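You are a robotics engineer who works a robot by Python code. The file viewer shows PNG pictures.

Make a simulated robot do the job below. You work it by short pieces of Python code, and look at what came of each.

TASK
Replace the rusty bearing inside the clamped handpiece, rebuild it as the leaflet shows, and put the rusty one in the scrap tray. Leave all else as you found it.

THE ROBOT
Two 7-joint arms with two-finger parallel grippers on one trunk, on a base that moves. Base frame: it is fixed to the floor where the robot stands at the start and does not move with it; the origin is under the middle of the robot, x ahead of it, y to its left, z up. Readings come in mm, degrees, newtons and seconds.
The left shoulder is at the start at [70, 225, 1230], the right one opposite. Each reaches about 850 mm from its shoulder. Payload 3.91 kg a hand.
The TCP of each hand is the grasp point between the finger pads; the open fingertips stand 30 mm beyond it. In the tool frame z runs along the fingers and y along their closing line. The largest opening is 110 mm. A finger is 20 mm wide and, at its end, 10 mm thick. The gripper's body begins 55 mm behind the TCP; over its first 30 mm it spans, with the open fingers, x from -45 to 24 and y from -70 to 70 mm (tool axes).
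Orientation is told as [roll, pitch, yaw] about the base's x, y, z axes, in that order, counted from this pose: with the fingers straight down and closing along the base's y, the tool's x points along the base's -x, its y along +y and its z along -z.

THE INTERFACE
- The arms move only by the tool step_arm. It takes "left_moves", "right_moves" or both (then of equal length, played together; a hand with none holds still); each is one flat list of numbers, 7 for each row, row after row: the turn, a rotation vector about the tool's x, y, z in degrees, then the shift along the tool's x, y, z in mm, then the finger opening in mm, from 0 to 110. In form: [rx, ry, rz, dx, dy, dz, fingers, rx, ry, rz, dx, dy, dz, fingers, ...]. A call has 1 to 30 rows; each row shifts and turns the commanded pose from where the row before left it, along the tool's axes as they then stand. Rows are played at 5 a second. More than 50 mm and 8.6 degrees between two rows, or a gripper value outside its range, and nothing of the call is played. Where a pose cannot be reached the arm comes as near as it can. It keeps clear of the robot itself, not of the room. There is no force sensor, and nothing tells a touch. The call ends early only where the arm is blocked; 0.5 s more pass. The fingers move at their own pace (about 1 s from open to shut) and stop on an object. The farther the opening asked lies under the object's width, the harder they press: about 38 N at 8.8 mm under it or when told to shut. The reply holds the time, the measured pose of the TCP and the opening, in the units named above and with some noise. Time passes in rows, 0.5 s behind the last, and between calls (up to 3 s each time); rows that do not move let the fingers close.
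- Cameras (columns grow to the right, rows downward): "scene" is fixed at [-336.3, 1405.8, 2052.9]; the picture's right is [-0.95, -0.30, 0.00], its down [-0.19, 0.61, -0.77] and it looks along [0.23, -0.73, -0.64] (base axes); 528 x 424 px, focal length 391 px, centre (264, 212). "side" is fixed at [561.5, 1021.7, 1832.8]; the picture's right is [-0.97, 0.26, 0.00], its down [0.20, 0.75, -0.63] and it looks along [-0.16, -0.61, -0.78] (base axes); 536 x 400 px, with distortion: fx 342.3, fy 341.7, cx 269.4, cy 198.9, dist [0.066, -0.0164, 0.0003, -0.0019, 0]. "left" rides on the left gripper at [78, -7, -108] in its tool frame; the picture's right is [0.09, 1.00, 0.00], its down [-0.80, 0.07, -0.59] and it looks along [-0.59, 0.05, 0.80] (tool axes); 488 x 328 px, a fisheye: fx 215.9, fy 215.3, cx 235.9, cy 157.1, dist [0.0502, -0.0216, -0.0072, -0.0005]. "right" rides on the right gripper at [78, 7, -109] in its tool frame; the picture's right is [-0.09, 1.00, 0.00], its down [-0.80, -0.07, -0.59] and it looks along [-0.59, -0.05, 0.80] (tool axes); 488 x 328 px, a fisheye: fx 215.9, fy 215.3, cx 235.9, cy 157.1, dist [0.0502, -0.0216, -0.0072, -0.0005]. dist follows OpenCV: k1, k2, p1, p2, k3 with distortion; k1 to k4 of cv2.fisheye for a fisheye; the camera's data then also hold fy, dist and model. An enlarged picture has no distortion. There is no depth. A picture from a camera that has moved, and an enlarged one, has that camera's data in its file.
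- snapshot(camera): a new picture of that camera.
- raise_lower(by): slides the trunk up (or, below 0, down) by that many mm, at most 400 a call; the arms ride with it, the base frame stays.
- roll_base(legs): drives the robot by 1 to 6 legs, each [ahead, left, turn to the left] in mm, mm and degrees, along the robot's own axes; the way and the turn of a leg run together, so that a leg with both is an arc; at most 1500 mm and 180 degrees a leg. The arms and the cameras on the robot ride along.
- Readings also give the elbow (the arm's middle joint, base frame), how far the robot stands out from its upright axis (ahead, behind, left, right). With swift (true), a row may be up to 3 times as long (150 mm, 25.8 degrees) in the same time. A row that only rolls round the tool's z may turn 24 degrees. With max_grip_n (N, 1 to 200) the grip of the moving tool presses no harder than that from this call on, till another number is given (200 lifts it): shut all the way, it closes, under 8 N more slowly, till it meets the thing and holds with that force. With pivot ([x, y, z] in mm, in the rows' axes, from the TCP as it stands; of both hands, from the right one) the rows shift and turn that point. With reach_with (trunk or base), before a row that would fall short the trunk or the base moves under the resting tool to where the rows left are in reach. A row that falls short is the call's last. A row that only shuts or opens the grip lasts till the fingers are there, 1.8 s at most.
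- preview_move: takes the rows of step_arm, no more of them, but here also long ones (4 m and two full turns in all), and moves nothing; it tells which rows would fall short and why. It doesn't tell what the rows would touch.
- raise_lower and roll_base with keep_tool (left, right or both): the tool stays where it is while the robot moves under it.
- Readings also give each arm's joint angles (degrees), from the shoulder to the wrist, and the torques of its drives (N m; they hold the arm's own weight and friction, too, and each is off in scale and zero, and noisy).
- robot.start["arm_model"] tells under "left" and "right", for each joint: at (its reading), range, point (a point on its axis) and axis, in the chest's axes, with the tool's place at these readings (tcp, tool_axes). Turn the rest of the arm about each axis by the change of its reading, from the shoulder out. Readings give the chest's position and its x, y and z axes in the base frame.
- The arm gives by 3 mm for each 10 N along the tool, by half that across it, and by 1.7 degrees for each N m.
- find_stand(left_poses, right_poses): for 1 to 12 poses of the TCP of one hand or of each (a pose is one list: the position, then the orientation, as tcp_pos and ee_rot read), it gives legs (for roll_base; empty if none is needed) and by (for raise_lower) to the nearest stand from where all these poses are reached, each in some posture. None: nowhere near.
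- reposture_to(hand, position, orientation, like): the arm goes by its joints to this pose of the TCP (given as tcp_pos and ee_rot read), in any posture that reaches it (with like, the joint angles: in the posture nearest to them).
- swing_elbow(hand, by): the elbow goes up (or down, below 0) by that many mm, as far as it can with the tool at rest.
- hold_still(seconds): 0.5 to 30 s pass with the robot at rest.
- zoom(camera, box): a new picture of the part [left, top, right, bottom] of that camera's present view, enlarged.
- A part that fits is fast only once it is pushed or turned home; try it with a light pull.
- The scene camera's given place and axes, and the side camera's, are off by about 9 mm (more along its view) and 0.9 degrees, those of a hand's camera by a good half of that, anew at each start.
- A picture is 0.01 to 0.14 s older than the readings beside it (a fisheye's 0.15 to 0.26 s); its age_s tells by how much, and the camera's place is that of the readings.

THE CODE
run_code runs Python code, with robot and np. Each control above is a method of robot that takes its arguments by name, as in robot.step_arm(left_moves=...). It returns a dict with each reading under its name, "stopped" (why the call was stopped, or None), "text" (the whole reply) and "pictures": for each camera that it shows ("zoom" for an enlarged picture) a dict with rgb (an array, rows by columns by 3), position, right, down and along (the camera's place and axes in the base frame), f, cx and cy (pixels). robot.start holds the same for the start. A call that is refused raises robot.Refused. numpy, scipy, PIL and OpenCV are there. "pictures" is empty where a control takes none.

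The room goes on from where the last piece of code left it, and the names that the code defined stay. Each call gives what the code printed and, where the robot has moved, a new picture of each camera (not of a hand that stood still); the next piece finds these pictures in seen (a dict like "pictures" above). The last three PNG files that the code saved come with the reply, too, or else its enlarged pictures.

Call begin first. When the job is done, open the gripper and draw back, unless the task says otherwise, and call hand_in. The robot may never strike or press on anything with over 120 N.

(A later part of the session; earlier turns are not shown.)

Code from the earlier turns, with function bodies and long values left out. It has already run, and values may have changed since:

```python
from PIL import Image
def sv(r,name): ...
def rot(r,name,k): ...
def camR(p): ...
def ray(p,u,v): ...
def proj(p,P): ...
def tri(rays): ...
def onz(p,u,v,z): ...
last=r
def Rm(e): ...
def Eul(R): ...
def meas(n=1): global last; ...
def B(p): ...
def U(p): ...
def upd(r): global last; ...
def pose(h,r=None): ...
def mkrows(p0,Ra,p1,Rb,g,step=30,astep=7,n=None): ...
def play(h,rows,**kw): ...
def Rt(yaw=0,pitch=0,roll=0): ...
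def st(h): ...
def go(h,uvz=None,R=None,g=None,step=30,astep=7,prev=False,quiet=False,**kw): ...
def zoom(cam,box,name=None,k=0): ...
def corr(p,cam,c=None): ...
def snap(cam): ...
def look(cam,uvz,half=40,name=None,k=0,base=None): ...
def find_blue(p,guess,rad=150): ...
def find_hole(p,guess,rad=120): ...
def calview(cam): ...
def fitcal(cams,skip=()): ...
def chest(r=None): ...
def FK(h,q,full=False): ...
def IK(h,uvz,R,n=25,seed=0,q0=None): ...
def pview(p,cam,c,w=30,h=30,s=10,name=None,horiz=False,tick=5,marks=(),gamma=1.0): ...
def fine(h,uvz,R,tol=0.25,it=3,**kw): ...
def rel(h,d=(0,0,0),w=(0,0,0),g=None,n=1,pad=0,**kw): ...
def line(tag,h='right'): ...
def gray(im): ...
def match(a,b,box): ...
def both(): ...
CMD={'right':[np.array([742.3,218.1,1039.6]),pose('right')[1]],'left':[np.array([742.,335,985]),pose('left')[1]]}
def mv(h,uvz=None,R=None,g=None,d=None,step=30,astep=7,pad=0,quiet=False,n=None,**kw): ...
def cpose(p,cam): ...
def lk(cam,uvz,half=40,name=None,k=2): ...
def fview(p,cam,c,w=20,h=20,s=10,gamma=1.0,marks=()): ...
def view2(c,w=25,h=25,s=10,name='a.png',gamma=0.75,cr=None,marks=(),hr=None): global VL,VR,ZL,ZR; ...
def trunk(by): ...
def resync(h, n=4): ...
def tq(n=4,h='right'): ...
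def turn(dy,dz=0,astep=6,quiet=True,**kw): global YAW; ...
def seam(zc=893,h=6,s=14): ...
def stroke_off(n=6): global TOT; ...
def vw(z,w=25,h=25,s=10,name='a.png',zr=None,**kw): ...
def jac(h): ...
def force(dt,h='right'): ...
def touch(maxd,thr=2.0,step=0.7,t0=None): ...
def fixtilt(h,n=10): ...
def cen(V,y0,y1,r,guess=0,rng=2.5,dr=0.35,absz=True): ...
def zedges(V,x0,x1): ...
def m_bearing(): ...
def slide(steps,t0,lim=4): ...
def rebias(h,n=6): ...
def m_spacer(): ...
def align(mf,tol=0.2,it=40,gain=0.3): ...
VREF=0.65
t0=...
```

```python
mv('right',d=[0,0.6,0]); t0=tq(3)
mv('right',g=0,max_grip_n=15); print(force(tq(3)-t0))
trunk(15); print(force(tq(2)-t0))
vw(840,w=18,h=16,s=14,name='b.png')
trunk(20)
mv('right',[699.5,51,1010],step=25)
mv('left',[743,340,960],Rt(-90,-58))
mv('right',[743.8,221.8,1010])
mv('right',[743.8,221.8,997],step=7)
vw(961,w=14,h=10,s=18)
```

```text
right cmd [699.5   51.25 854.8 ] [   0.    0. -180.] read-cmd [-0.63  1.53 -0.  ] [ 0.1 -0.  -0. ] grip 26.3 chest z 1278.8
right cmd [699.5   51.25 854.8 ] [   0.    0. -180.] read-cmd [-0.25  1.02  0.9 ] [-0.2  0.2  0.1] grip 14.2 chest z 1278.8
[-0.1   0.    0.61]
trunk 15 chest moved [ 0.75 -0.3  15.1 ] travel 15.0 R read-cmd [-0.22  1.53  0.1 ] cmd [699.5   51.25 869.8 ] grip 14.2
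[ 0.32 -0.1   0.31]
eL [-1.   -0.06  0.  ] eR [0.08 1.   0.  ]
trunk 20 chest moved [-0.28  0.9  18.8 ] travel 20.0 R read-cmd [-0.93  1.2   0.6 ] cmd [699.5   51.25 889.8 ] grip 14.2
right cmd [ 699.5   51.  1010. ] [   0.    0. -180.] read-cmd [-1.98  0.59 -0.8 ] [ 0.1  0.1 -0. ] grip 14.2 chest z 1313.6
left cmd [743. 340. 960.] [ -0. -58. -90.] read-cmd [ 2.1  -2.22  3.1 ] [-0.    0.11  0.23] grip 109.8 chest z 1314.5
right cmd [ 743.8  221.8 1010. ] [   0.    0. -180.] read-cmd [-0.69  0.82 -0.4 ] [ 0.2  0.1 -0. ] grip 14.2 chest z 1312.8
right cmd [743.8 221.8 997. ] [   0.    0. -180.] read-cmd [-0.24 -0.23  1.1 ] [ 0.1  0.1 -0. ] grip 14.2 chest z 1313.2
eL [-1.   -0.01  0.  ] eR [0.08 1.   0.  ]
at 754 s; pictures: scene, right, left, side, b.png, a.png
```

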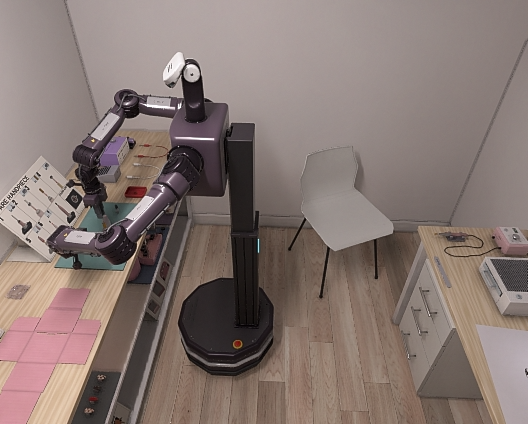

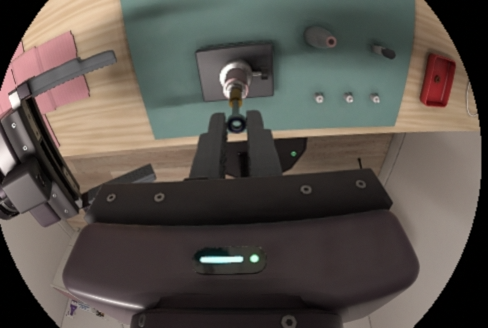

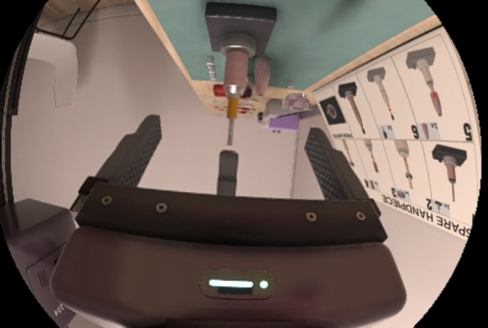

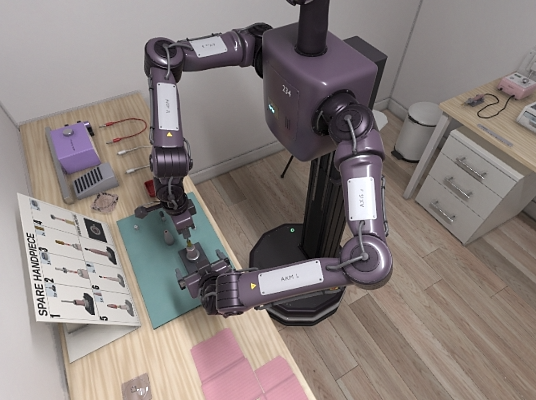

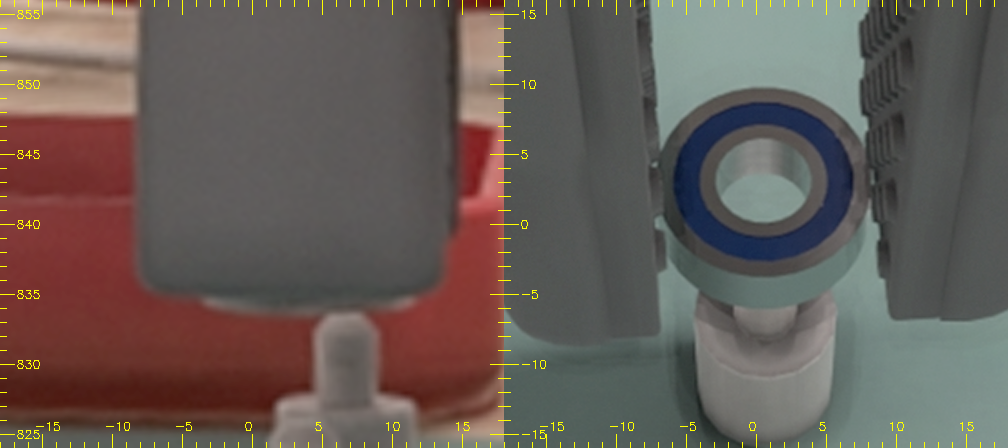

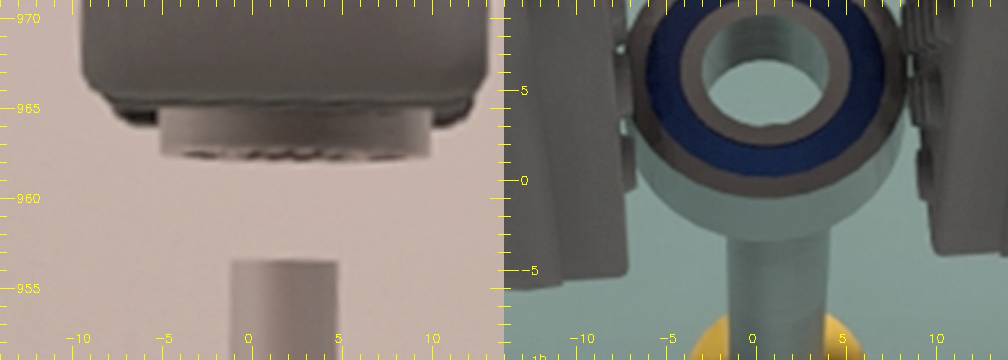

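```python
CMD['left'][0]+=[2.0,-2.2,3.2]
mv('right',d=[0.6,0.65,-3.5])
def m_bearing():
    vw(960,w=12,h=10,s=20)
    zb=zedges(VL,4.4,5.6).min()
    b=cen(VL,zb+0.5,zb+1.2,7.5); sh=cen(VL,954,958,3.0); sr=cen(VR,-8,-5.5,2.75,absz=False)
    print('bottom',zb,'bearing',b,'shaft',sh,'shaftR',sr)
    return sh[0]-b[0], sr[0]-VREF
VREF=0.55
print(m_bearing())
ok=align(m_bearing,tol=0.2); print(ok)
if ok:
    vw(960,w=12,h=10,s=20,name='b.png')
    t0=tq(3); trunk(-4); print(force(tq(3)-t0))
vw(958,w=12,h=10,s=20)
```

```text
right cmd [744.4  222.45 993.5 ] [   0.    0. -180.] read-cmd [-0.28  0.83  1.  ] [ 0.1  0.1 -0. ] grip 14.2 chest z 1313.2
eL [-1.   -0.01  0.  ] eR [0.08 1.   0.  ]
bottom 961.325 bearing (np.float64(0.5800000000000027), np.float64(7.450000000000005)) shaft (np.float64(0.38000000000000256), np.float64(2.949999999999999)) shaftR (np.float64(0.10000000000000231), np.float64(2.7249999999999988))
(np.float64(-0.20000000000000018), np.float64(-0.44999999999999774))
[[-0.23  0.22 -0.18]
 [-0.55  0.23 -0.04]]
True
eL [-1.   -0.01  0.  ] eR [0.08 1.   0.  ]
trunk -4 chest moved [-0.26 -1.38 -4.4 ] travel -4.0 R read-cmd [-0.47  1.23  0.8 ] cmd [744.3  222.13 989.5 ] grip 14.2
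[-0.6  -0.19  0.24]
eL [-1.   -0.01  0.  ] eR [0.08 1.   0.  ]
at 764 s; pictures: scene, right, left, side, b.png, a.png
```

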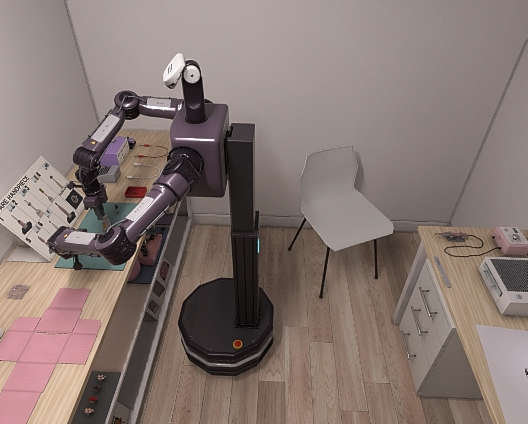

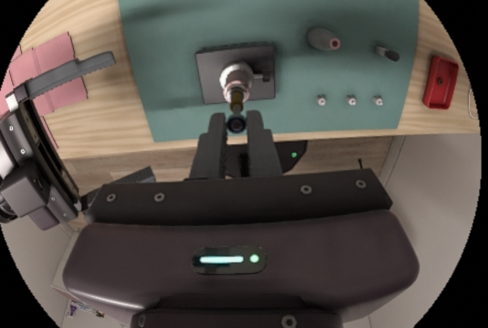

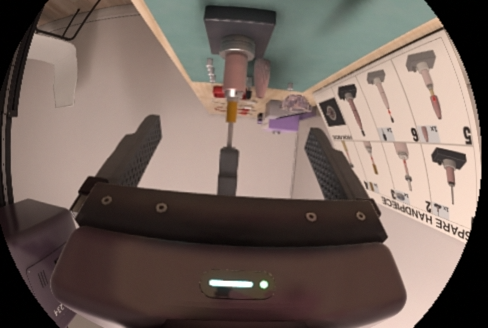

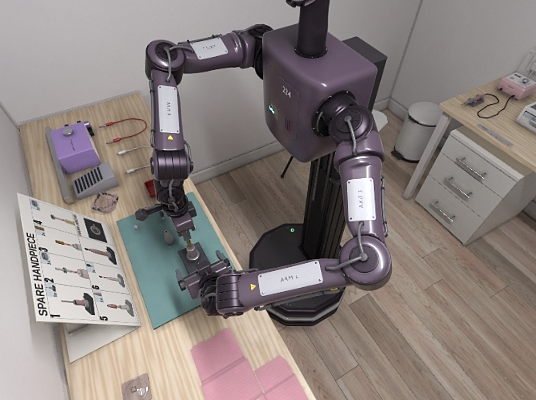

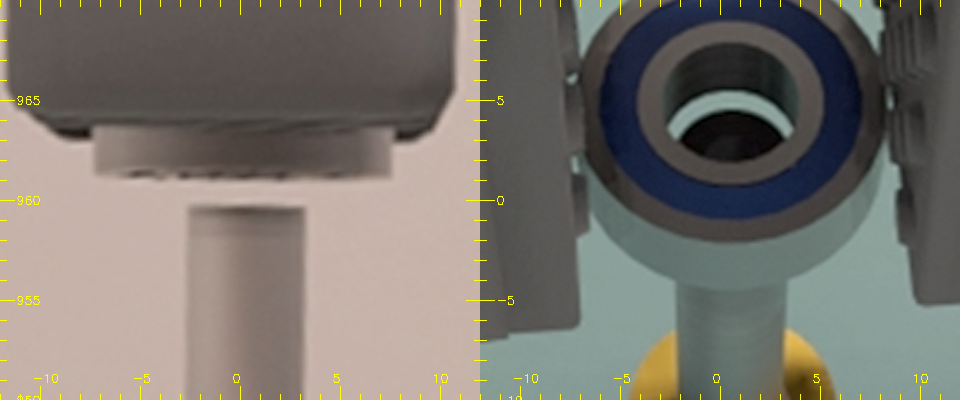

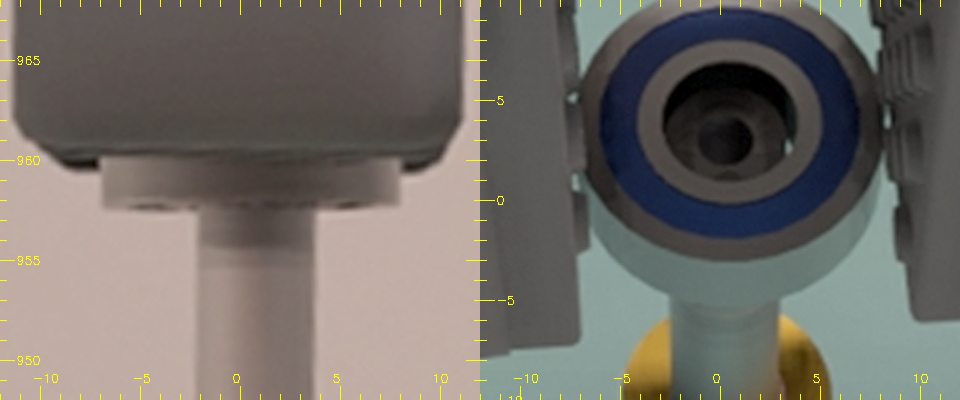

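```python
print(slide([5,5,3,3,3,4,4],t0))
vw(932,w=14,h=12,s=18)
```

```text
trunk -5 chest moved [-1.53  1.64 -3.  ] travel -5.0 R read-cmd [-0.17  0.42  0.6 ] cmd [744.3  222.13 984.5 ] grip 14.2
  F [-1.47 -0.54  0.02]
trunk -5 chest moved [ 0.74 -1.12 -4.4 ] travel -5.0 R read-cmd [-0.14  0.93  1.1 ] cmd [744.3  222.13 979.5 ] grip 14.2
  F [-1.44 -0.6   0.89]
trunk -3 chest moved [-0.08  1.26 -5.5 ] travel -3.0 R read-cmd [-0.36  0.47  0.8 ] cmd [744.3  222.13 976.5 ] grip 14.2
  F [-1.1  -0.53  0.43]
trunk -3 chest moved [0. 0. 0.] travel -3.0 R read-cmd [-0.01 -0.14  0.4 ] cmd [744.3  222.13 973.5 ] grip 14.2
  F [-1.15 -0.59  0.56]
trunk -3 chest moved [-0.8  -2.27 -3.5 ] travel -3.0 R read-cmd [-0.25  1.68  0.3 ] cmd [744.3  222.13 970.5 ] grip 14.2
  F [-0.89 -0.77  0.55]
trunk -4 chest moved [ 0.44  0.09 -4.2 ] travel -4.0 R read-cmd [-0.7   0.77  0.6 ] cmd [744.3  222.13 966.5 ] grip 14.2
  F [-1.3  -0.94  0.01]
trunk -4 chest moved [ 0.77  1.35 -2.4 ] travel -4.0 R read-cmd [-0.48  0.81 -0.1 ] cmd [744.3  222.13 962.5 ] grip 14.2
  F [-1.3  -0.62  0.46]
True
eL [-1.   -0.01  0.  ] eR [0.08 1.   0.  ]
at 780 s; pictures: scene, right, left, side, a.png
```

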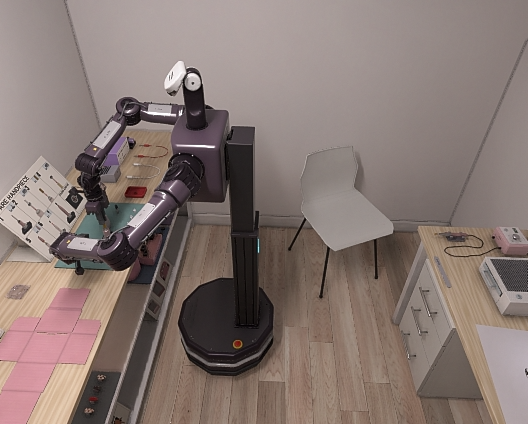

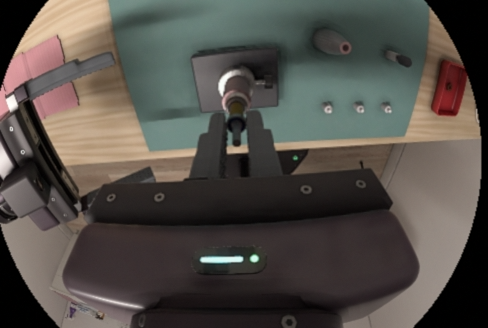

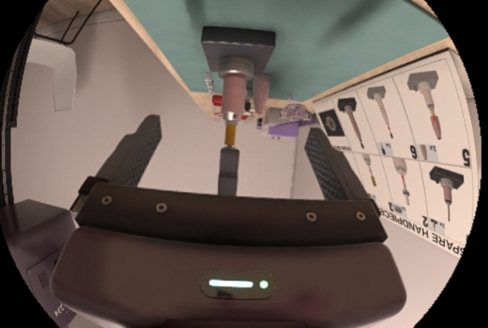

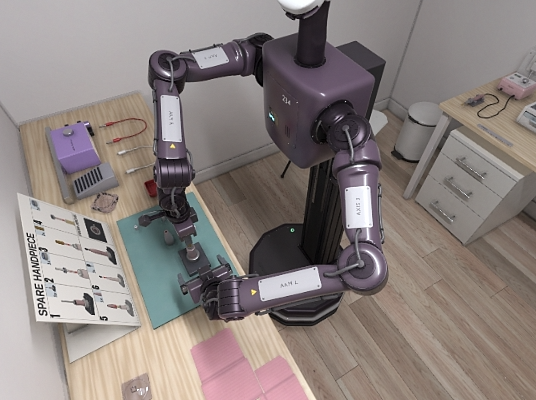

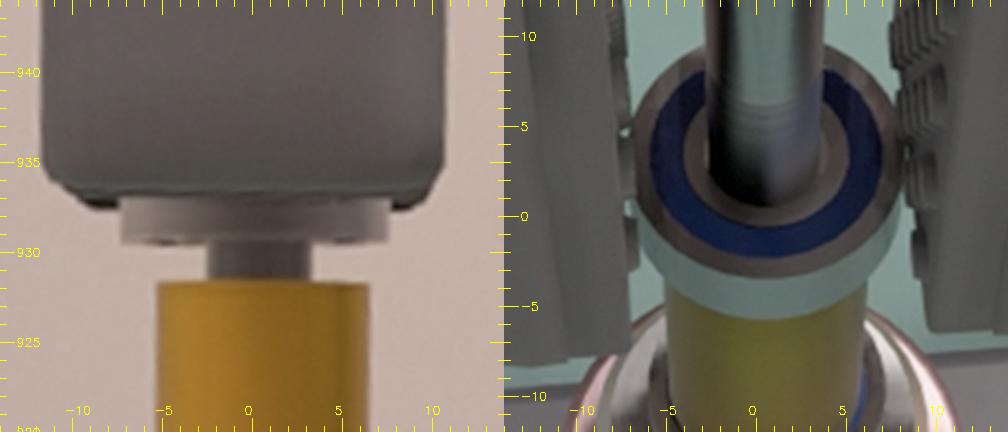

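```python
trunk(-2); print(touch(3.5,3.5,step=0.6,t0=t0))
mv('right',d=[0,0,1.2]); mv('right',g=28); meas()
mv('right',d=[0,0,55],step=15)
view2([743,222,917],w=14,h=24,s=12,name='b.png')
mv('right',[790,113,1012],g=42)
mv('left',[795,348,890],Rt(-90,-54))
mv('right',[790,113,915],step=20)
vw(868,w=22,h=22,s=11)
```

```text
trunk -2 chest moved [ 0.66  0.14 -5.5 ] travel -2.0 R read-cmd [0.64 0.73 0.4 ] cmd [744.3  222.13 960.5 ] grip 14.2
 z 959.9 [0.32 0.25 0.81]
 z 959.3 [-0.41 -0.64  4.05]
True
right cmd [744.3  222.13 960.5 ] [   0.    0. -180.] read-cmd [0.76 0.8  0.4 ] [-0.   0.3  0.1] grip 14.2 chest z 1280.1
right cmd [744.3  222.13 960.5 ] [   0.    0. -180.] read-cmd [1.25 1.08 0.7 ] [-0.1  0.3  0. ] grip 28.2 chest z 1280.2
right cmd [ 744.3   222.13 1015.5 ] [   0.    0. -180.] read-cmd [-0.86 -0.22  1.8 ] [-0.1  0.2  0. ] grip 28.2 chest z 1280.2
eL [-1. -0.  0.] eR [0.08 1.   0.  ]
right cmd [ 790.  113. 1012.] [   0.    0. -180.] read-cmd [-0.13  0.17 -0.1 ] [-0.1  0.3  0. ] grip 42.2 chest z 1279.6
left cmd [795. 348. 890.] [ -0. -54. -90.] read-cmd [-1.21  2.75 -0.  ] [-0.2   0.18 -0.04] grip 109.8 chest z 1279.8
right cmd [790. 113. 915.] [   0.    0. -180.] read-cmd [-0.81 -0.07 -1.  ] [0.3 0.1 0.1] grip 42.2 chest z 1281.1
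eL [-1.    0.01  0.  ] eR [0.08 1.   0.  ]
at 792 s; pictures: scene, right, left, side, b.png, a.png
```

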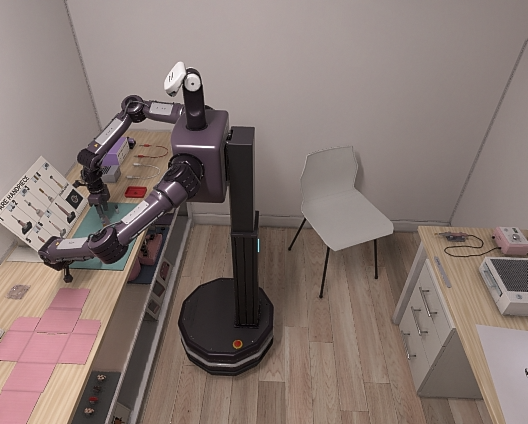

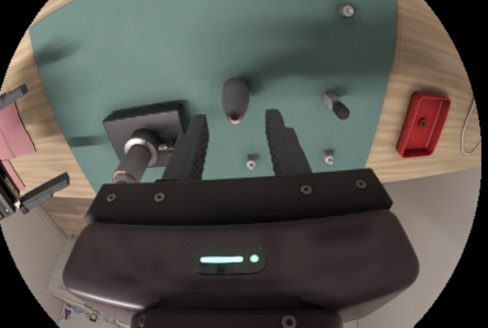

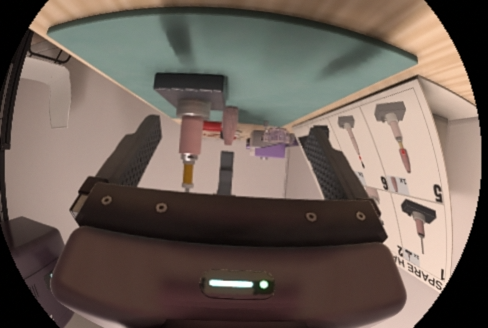

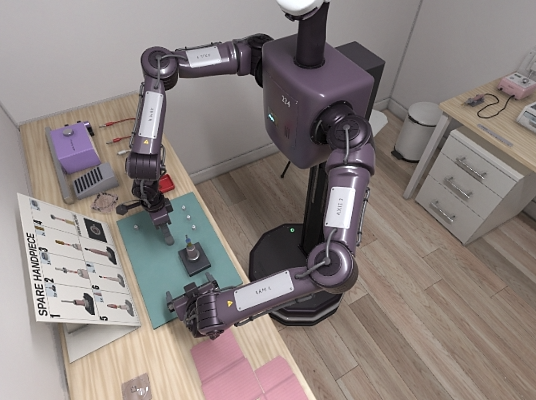

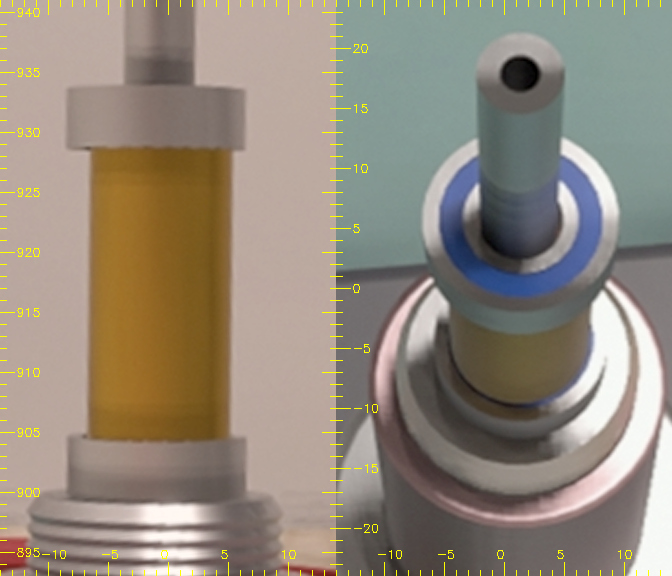

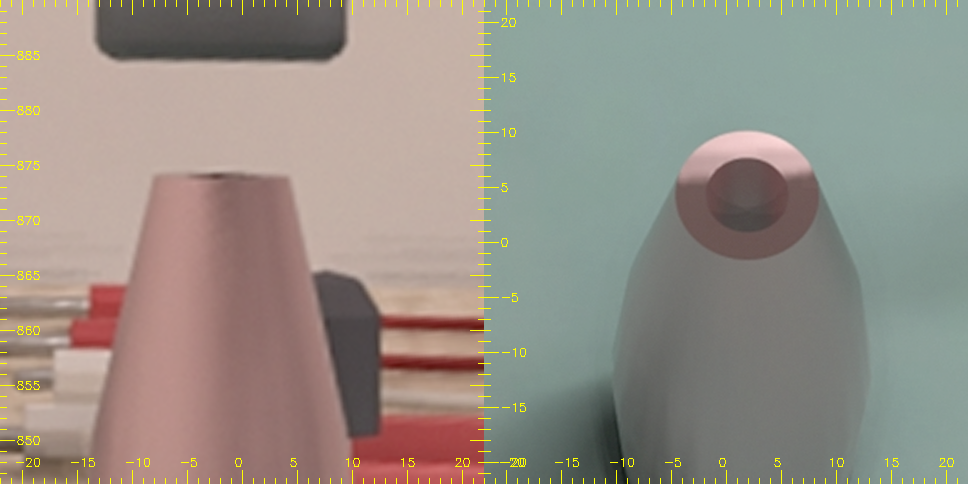

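```python
mv('right',d=[0,1.1,0])
mv('right',[790,114.1,845],step=14)
vw(822,w=24,h=20,s=10)
```

```text
right cmd [790.  114.1 915. ] [   0.    0. -180.] read-cmd [ 0.04  0.89 -0.4 ] [0.4 0.  0.1] grip 42.2 chest z 1281.1
right cmd [790.  114.1 845. ] [   0.    0. -180.] read-cmd [-0.22 -0.08 -0.8 ] [0.3 0.1 0.1] grip 42.2 chest z 1281.1
eL [-1.    0.01  0.  ] eR [0.08 1.   0.  ]
at 795 s; pictures: scene, right, side, a.png
```

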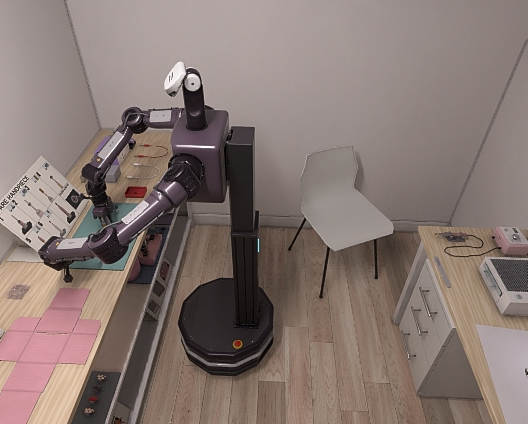

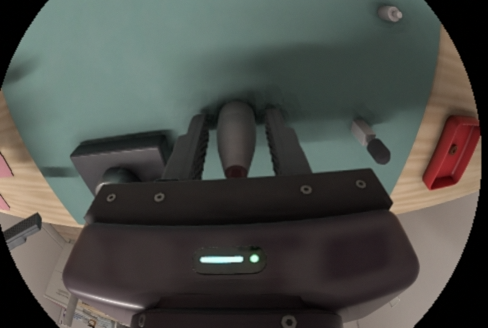

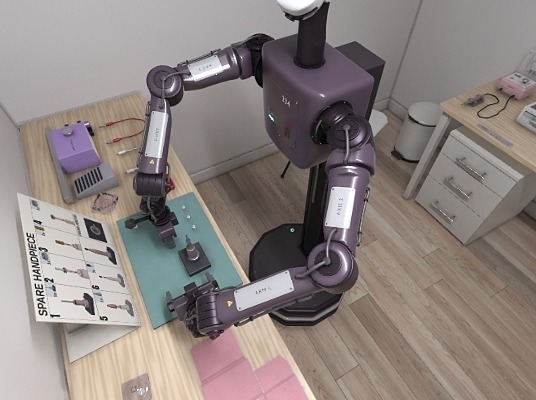

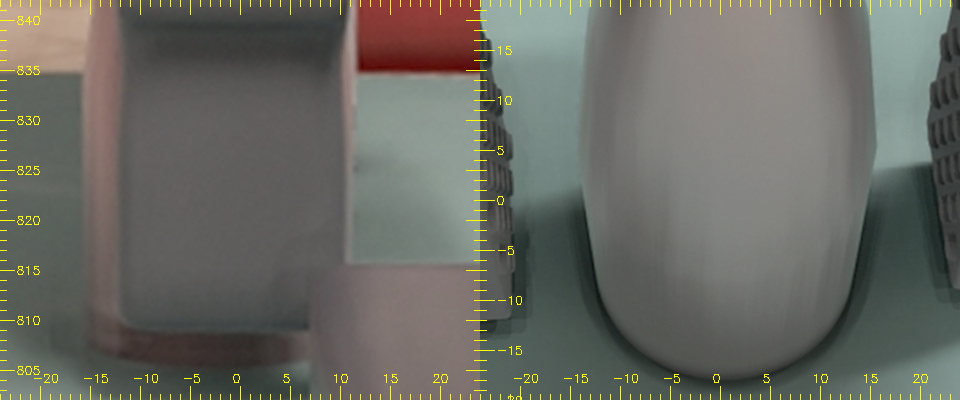

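```python
mv('right',d=[0.8,0,0]); t0=tq(3)
vw(822,w=24,h=20,s=10,name='b.png')
mv('right',g=0,max_grip_n=25); print(force(tq(3)-t0))
trunk(20); trunk(50)
mv('right',[790.8,114,1020],step=25)
mv('left',[743,345,968],Rt(-90,-58))
mv('right',[743.8,222.3,1020])
mv('right',[743.8,222.3,1003],step=8)
vw(962,w=22,h=22,s=11)
```

```text
right cmd [790.8 114.1 845. ] [   0.    0. -180.] read-cmd [-0.51 -0.11 -1.1 ] [ 0.3 -0.  -0. ] grip 42.2 chest z 1281.1
eL [-1.  0.  0.] eR [0.08 1.   0.  ]
right cmd [790.8 114.1 845. ] [   0.    0. -180.] read-cmd [-0.5   0.71 -0.  ] [ 0.   0.2 -0.1] grip 26.0 chest z 1281.1
[-0.03 -0.83  1.17]
trunk 20 chest moved [ 0.46 -0.22 17.9 ] travel 20.0 R read-cmd [-1.64  0.7  -0.7 ] cmd [790.8 114.1 865. ] grip 26.0
trunk 50 chest moved [ 0.84  1.23 50.5 ] travel 50.0 R read-cmd [-0.82 -0.13 -1.6 ] cmd [790.8 114.1 915. ] grip 26.0
right cmd [ 790.8  114.  1020. ] [   0.    0. -180.] read-cmd [-1.22  0.8   0.9 ] [ 0.1  0.3 -0. ] grip 26.0 chest z 1349.9
left cmd [743. 345. 968.] [ -0. -58. -90.] read-cmd [-0.04  0.79 -0.5 ] [-0.2   0.11  0.03] grip 109.8 chest z 1349.8
right cmd [ 743.8  222.3 1020. ] [   0.    0. -180.] read-cmd [-1.08  0.   -2.  ] [ 0.   0.2 -0. ] grip 26.0 chest z 1350.5
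right cmd [ 743.8  222.3 1003. ] [   0.    0. -180.] read-cmd [-1.7   0.79 -1.5 ] [ 0.   0.2 -0. ] grip 26.0 chest z 1351.2
eL [-1.   -0.01  0.  ] eR [0.08 1.   0.  ]
at 808 s; pictures: scene, right, left, side, b.png, a.png
```

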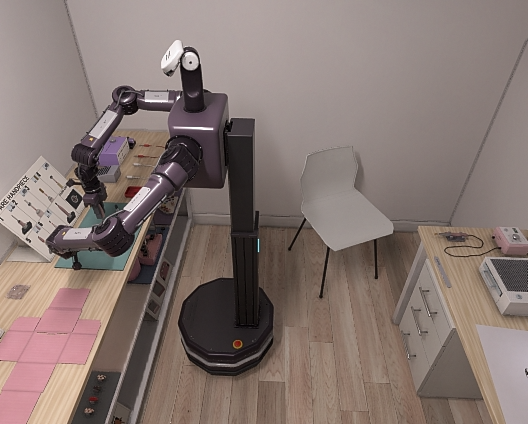

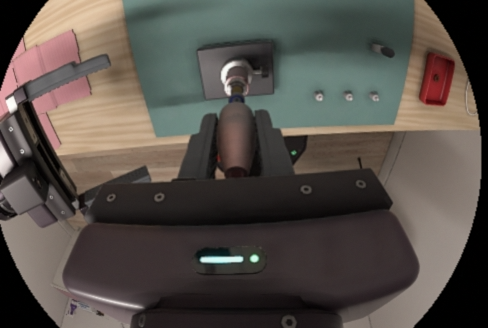

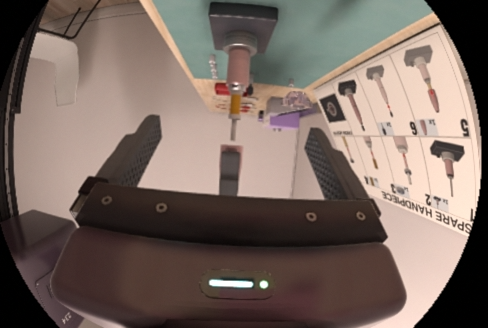

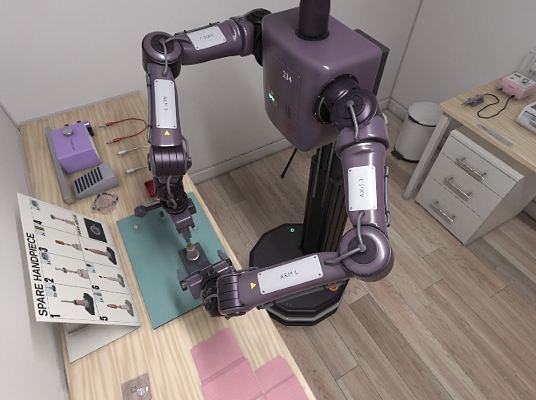

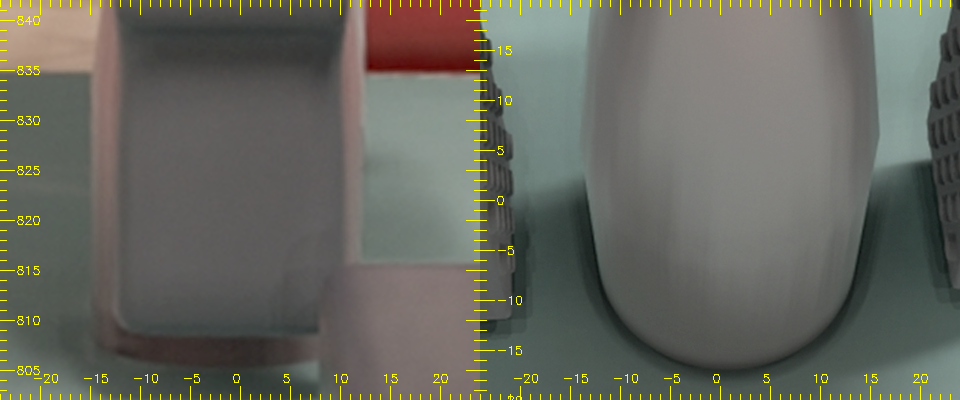

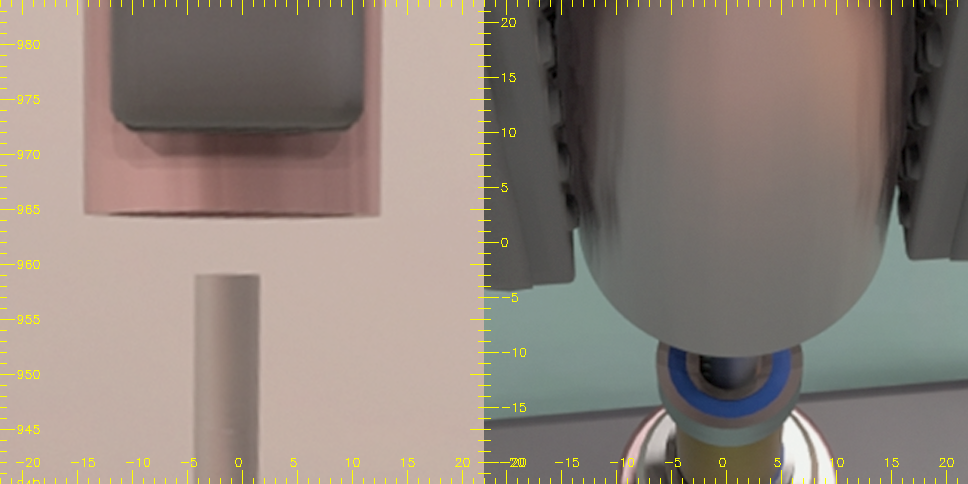

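```python
mv('right',d=[0.45,-0.3,0]); t0=tq(3)
print(slide([25,10,8,6,5,4],t0,lim=3))
vw(900,w=22,h=18,s=11)
```

```text
right cmd [ 744.25  222.   1003.  ] [   0.    0. -180.] read-cmd [-1.08 -0.74 -1.6 ] [ 0.1  0.2 -0. ] grip 26.0 chest z 1351.1
trunk -25 chest moved [ -0.75   0.3  -25.3 ] travel -25.0 R read-cmd [-1.44 -0.13 -0.8 ] cmd [744.25 222.   978.  ] grip 26.0
  F [-0.29 -0.03 -0.56]
trunk -10 chest moved [ -0.42  -0.82 -10.8 ] travel -10.0 R read-cmd [-0.41  0.22 -1.  ] cmd [744.25 222.   968.  ] grip 26.0
  F [-0.38  0.09 -0.28]
trunk -8 chest moved [ 0.39  1.86 -7.7 ] travel -8.0 R read-cmd [ 0.53 -0.13 -1.8 ] cmd [744.25 222.   960.  ] grip 26.0
  F [-0.37  0.05 -0.13]
trunk -6 chest moved [ 0.62 -1.2  -4.4 ] travel -6.0 R read-cmd [-0.88  0.03 -0.9 ] cmd [744.25 222.   954.  ] grip 26.0
  F [-0.11 -0.04  0.01]
trunk -5 chest moved [-1.05 -0.86 -4.4 ] travel -5.0 R read-cmd [-0.35  1.24 -1.1 ] cmd [744.25 222.   949.  ] grip 26.0
  F [-1.64  0.25  1.74]
trunk -4 chest moved [-0.7   0.49 -4.2 ] travel -4.0 R read-cmd [ 0.1   0.19 -0.5 ] cmd [744.25 222.   945.  ] grip 26.0
  F [-1.2   2.52  0.21]
True
eL [-1.   -0.02  0.  ] eR [0.08 1.   0.  ]
at 825 s; pictures: scene, right, left, side, a.png
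```

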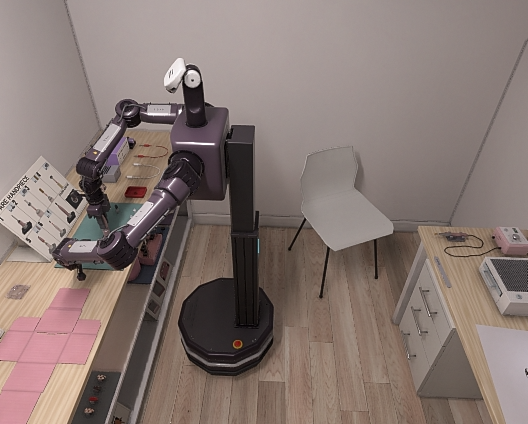

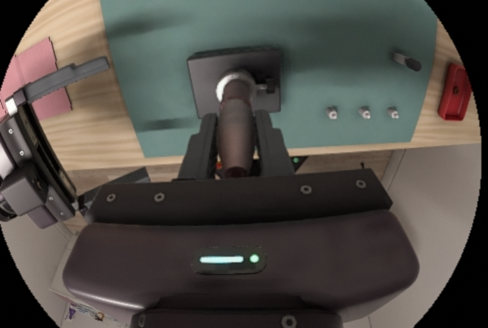

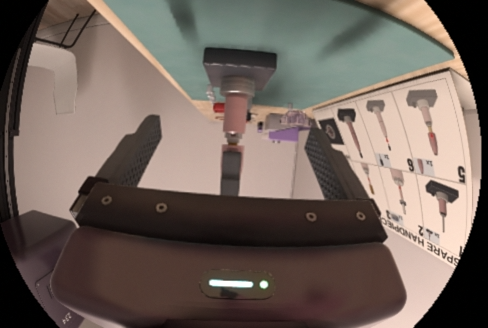

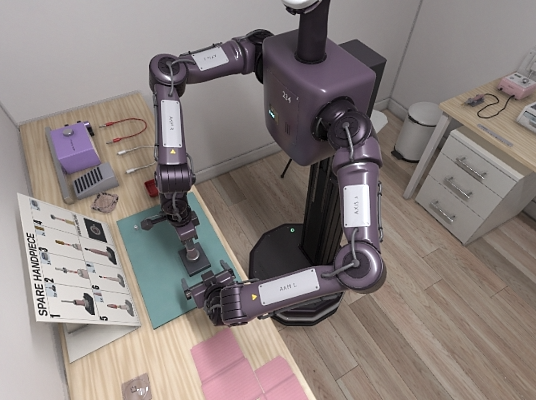

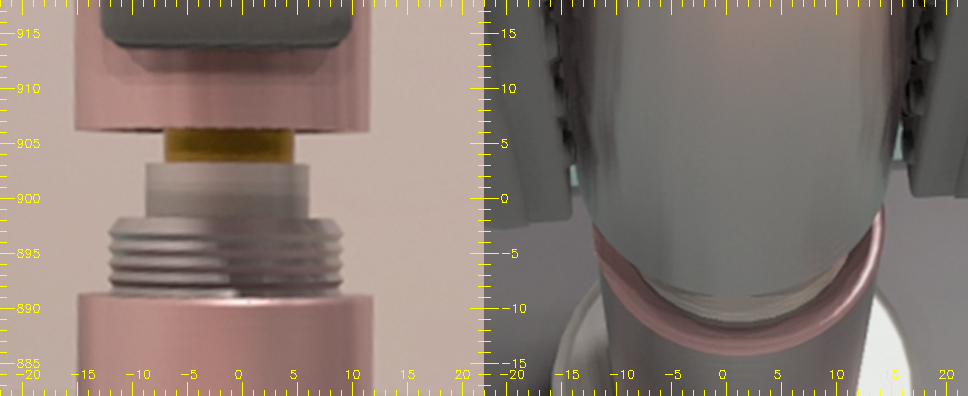

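```python
mv('right',d=[-0.3,0.5,0]); print(force(tq(3)-t0))
print(slide([4,3,2],t0,lim=3))
vw(895,w=22,h=12,s=11,name='b.png')
print(touch(3.5,2.5,step=0.6,t0=t0))
vw(895,w=22,h=12,s=11)
```

```text
right cmd [743.95 222.5  945.  ] [   0.    0. -180.] read-cmd [ 0.37 -0.41 -0.6 ] [ 0.   0.2 -0.1] grip 26.0 chest z 1294.3
[-1.16  0.44 -0.5 ]
trunk -4 chest moved [ 0.23  1.28 -3.5 ] travel -4.0 R read-cmd [ 1.14 -0.61  0.3 ] cmd [743.95 222.5  941.  ] grip 26.0
  F [-1.02 -0.2  -0.13]
trunk -3 chest moved [ 0.16 -0.56 -6.1 ] travel -3.0 R read-cmd [-0.38 -0.11 -1.2 ] cmd [743.95 222.5  938.  ] grip 26.0
  F [-1.24 -0.36 -0.74]
trunk -2 chest moved [-0.1   0.03  0.  ] travel -2.0 R read-cmd [-1.04 -0.66 -0.4 ] cmd [743.95 222.5  936.  ] grip 26.0
  F [-1.92  0.24 -0.46]
True
eL [-1.   -0.02  0.  ] eR [0.08 1.   0.  ]
 z 935.4 [-1.56 -0.2   0.1 ]
 z 934.8 [-2.14 -1.14  0.26]
 z 934.2 [-2.37 -1.08  0.44]
 z 933.6 [-1.49 -0.55  2.36]
 z 933.0 [-0.91 -0.42  2.04]
 z 932.4 [-1.42 -0.73  4.24]
True
eL [-1.   -0.02  0.  ] eR [0.08 1.   0.  ]
at 845 s; pictures: scene, right, left, side, b.png, a.png
```

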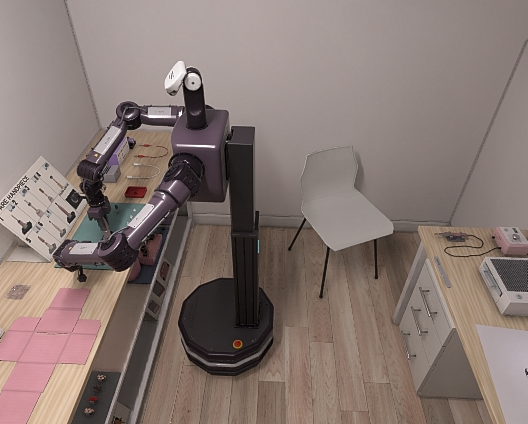

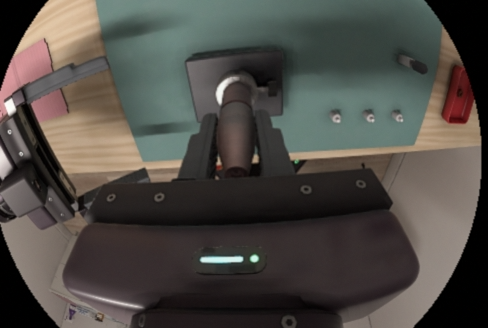

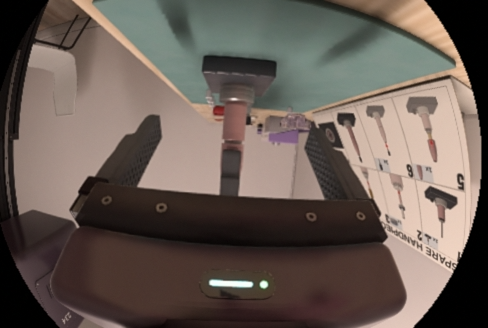

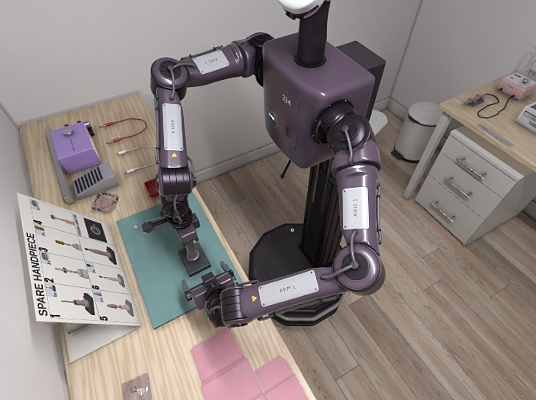

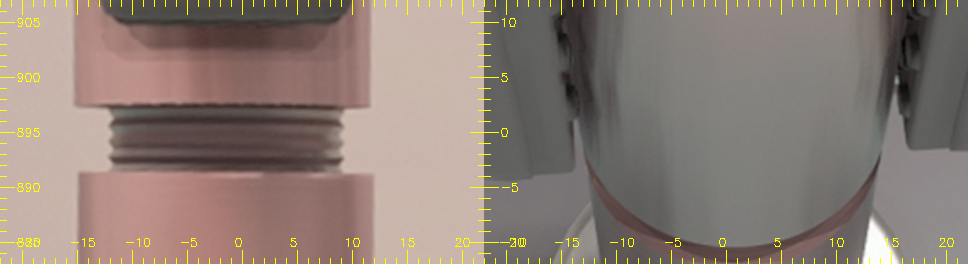

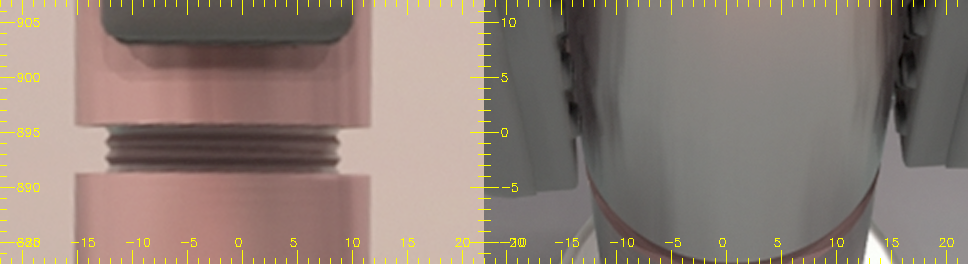

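```python
YAW=-180; ON=0
mv('right',d=[-0.3,0,0])
def gapimg():
    c=CMD['right'][0]; z=lk('left',[c[0],c[1],893]); V=pview(z,'left',[c[0],c[1],893],18,6,14,gamma=0.75)
    return V['im'],V
ims=[]; tb=tq(2)
for i in range(4):
    turn(-37,-0.15,astep=6); ON+=37; t=tq(2); im,V=gapimg(); ims.append(im)
    print(ON,YAW,'t7',t[6],'F',force(t-t0),'grip',last['right_grip_width'],'edges',zedges(V,-14.3,-13.3),'body',cen(V,887.5,890,13.5,-1.5))
Image.fromarray(np.vstack([np.hstack(ims[i:i+2]) for i in range(0,4,2)])).save('a.png')
```

```text
right cmd [743.65 222.5  932.4 ] [   0.    0. -180.] read-cmd [-0.38 -0.86  1.2 ] [ 0.1  0.3 -0. ] grip 26.0 chest z 1285.6
37 -217 t7 0.045 F [1.65 2.18 2.79] grip 26.0 edges [895.82 895.32 891.39] body (np.float64(-1.819999999999998), np.float64(13.425000000000004))
74 -254 t7 0.0 F [-0.33  1.57  3.37] grip 26.0 edges [895.54 895.04 891.18] body (np.float64(-2.0399999999999983), np.float64(13.425000000000004))
111 -291 t7 0.045000000000000005 F [1.59 2.19 3.5 ] grip 26.0 edges [895.68 895.25 891.54] body (np.float64(-2.3199999999999985), np.float64(13.425000000000004))
148 -328 t7 0.07 F [1.53 1.81 4.06] grip 26.0 edges [895.54 895.04 891.54] body (np.float64(-2.3199999999999985), np.float64(13.425000000000004))
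at 857 s; pictures: scene, right, side, a.png
```

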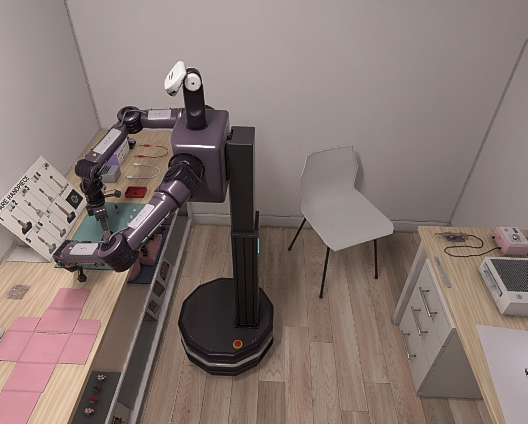

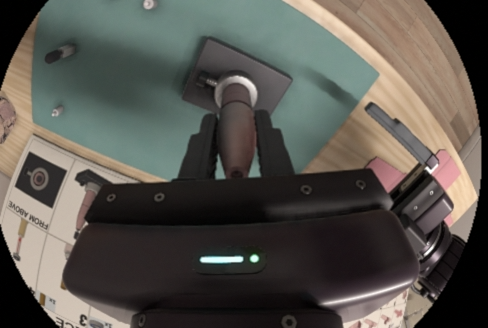

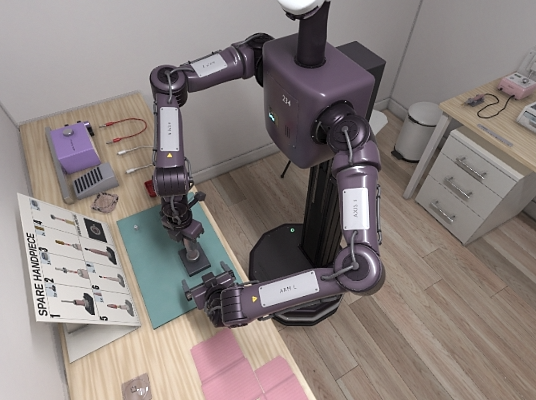

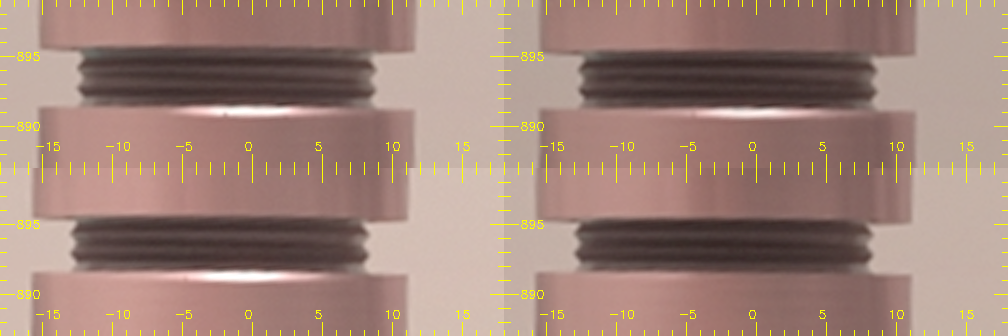

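```python
def rewind(to=-42):
    mv('right',d=[0,0,0.8],quiet=True); mv('right',g=38,quiet=True); meas()
    turn(to+4-YAW,astep=16); turn(-4)
def stroke_on(n=6,st=48):
    global ON
    tf=tq(3); mv('right',g=0,max_grip_n=35,quiet=True); print('grip F',force(tq(2)-tf)); ims=[]
    for i in range(n):
        turn(-st,-1.45*st/360-(0.4 if i==0 else 0),astep=8); ON+=st; t=tq(2); im,V=gapimg(); ims.append(im)
        print(ON,YAW,'t7',round(t[6]-tf[6],3),'F',force(t-tf),'grip',last['right_grip_width'],'body',cen(V,887.5,890,13.5,-1.5)[0])
        if abs(t[6]-tf[6])>0.2: break
    return ims
rewind(); i1=stroke_on()
rewind(); i2=stroke_on()
ims=i1[1::2]+i2[1::2]
Image.fromarray(np.vstack([np.hstack(ims[i:i+2]) for i in range(0,len(ims)-1,2)])).save('a.png')
```

```text
grip F [ 1.19  2.22 -0.21]
196 -90 t7 -0.017 F [ 2.21  4.   -0.76] grip 26.1 body -2.0799999999999983
244 -138 t7 0.028 F [ 4.18  0.64 -0.95] grip 26.1 body -2.0399999999999983
292 -186 t7 0.053 F [ 5.21  0.36 -1.31] grip 26.1 body -1.779999999999998
340 -234 t7 0.038 F [ 5.44 -0.01 -3.49] grip 26.1 body -1.5799999999999979
388 -282 t7 -0.032 F [ 1.02 -1.25 -2.27] grip 26.1 body -1.9999999999999982
436 -330 t7 -0.047 F [ 0.57 -1.66 -2.83] grip 26.1 body -1.9999999999999982
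grip F [0.8  1.16 1.37]
484 -90 t7 0.045 F [ 3.22  3.29 -0.05] grip 25.6 body -1.779999999999998
532 -138 t7 -0.04 F [ 3.97 -1.19 -0.7 ] grip 25.6 body -1.779999999999998
580 -186 t7 0.035 F [ 5.03  2.4  -1.83] grip 25.6 body -1.5599999999999978
628 -234 t7 -0.03 F [ 3.7  -0.27 -2.12] grip 25.6 body -1.0999999999999974
676 -282 t7 -0.015 F [ 0.92 -1.17 -2.34] grip 25.6 body -1.3599999999999977
724 -330 t7 0.01 F [ 0.78 -1.67 -3.16] grip 25.6 body -1.3799999999999977
at 908 s; pictures: scene, side, a.png
```

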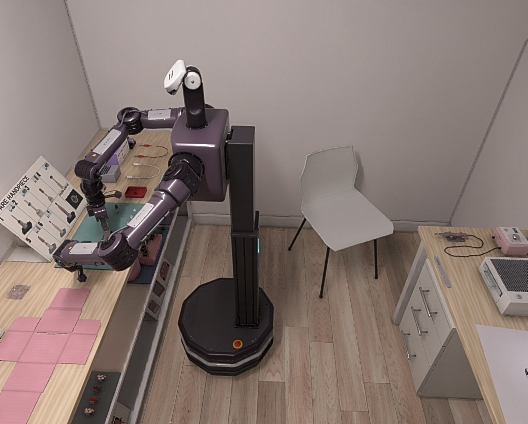

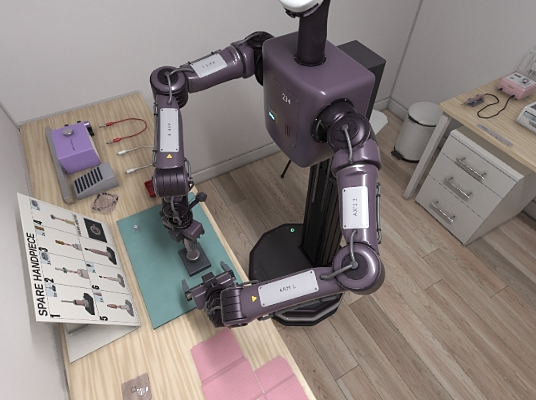

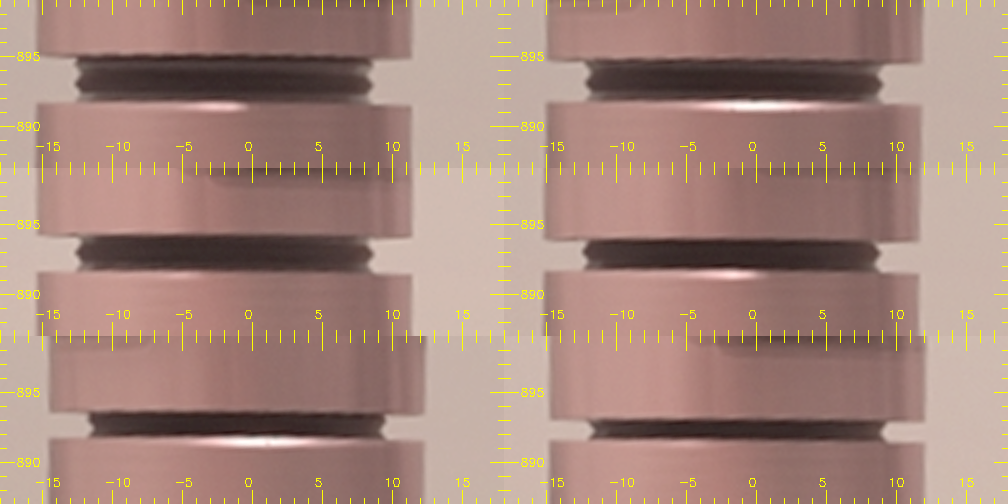

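```python
rewind(); mv('right',d=[0.35,0.1,-0.8]); ims=stroke_on(6,45)
Image.fromarray(np.vstack([np.hstack(ims[i:i+2]) for i in range(0,len(ims)-1,2)])).save('b.png')
rewind(-180)
vw(900,w=25,h=20,s=10)
def clampview(name):
    c=CMD['right'][0]; z=lk('left',[c[0],c[1],835],60); return pview(z,'left',[c[0],c[1],825],60,35,6,name,gamma=0.75)
CV0=clampview('c.png')
```

```text
right cmd [744.   222.6  930.28] [  0.   0. -42.] read-cmd [-0.21 -0.57  1.72] [0.13 0.29 0.  ] grip 37.5 chest z 1290.6
grip F [-1.13 -2.06  0.41]
769 -87 t7 -0.002 F [ 0.26 -2.04  0.82] grip 25.7 body -1.2399999999999975
814 -132 t7 0.023 F [-0.85 -2.2  -2.4 ] grip 25.7 body -1.3599999999999977
859 -177 t7 0.013 F [-1.3  -3.24 -0.06] grip 25.7 body -1.739999999999998
904 -222 t7 0.013 F [-1.13 -0.56 -1.64] grip 25.7 body -1.819999999999998
949 -267 t7 0.033 F [ 1.3   1.79 -4.04] grip 25.7 body -1.5399999999999978
994 -312 t7 0.043 F [ 3.04  2.89 -3.18] grip 25.7 body -1.4399999999999977
eL [-1.   -0.02  0.  ] eR [0.08 1.   0.  ]
at 939 s; pictures: scene, right, side, b.png, a.png, c.png
```

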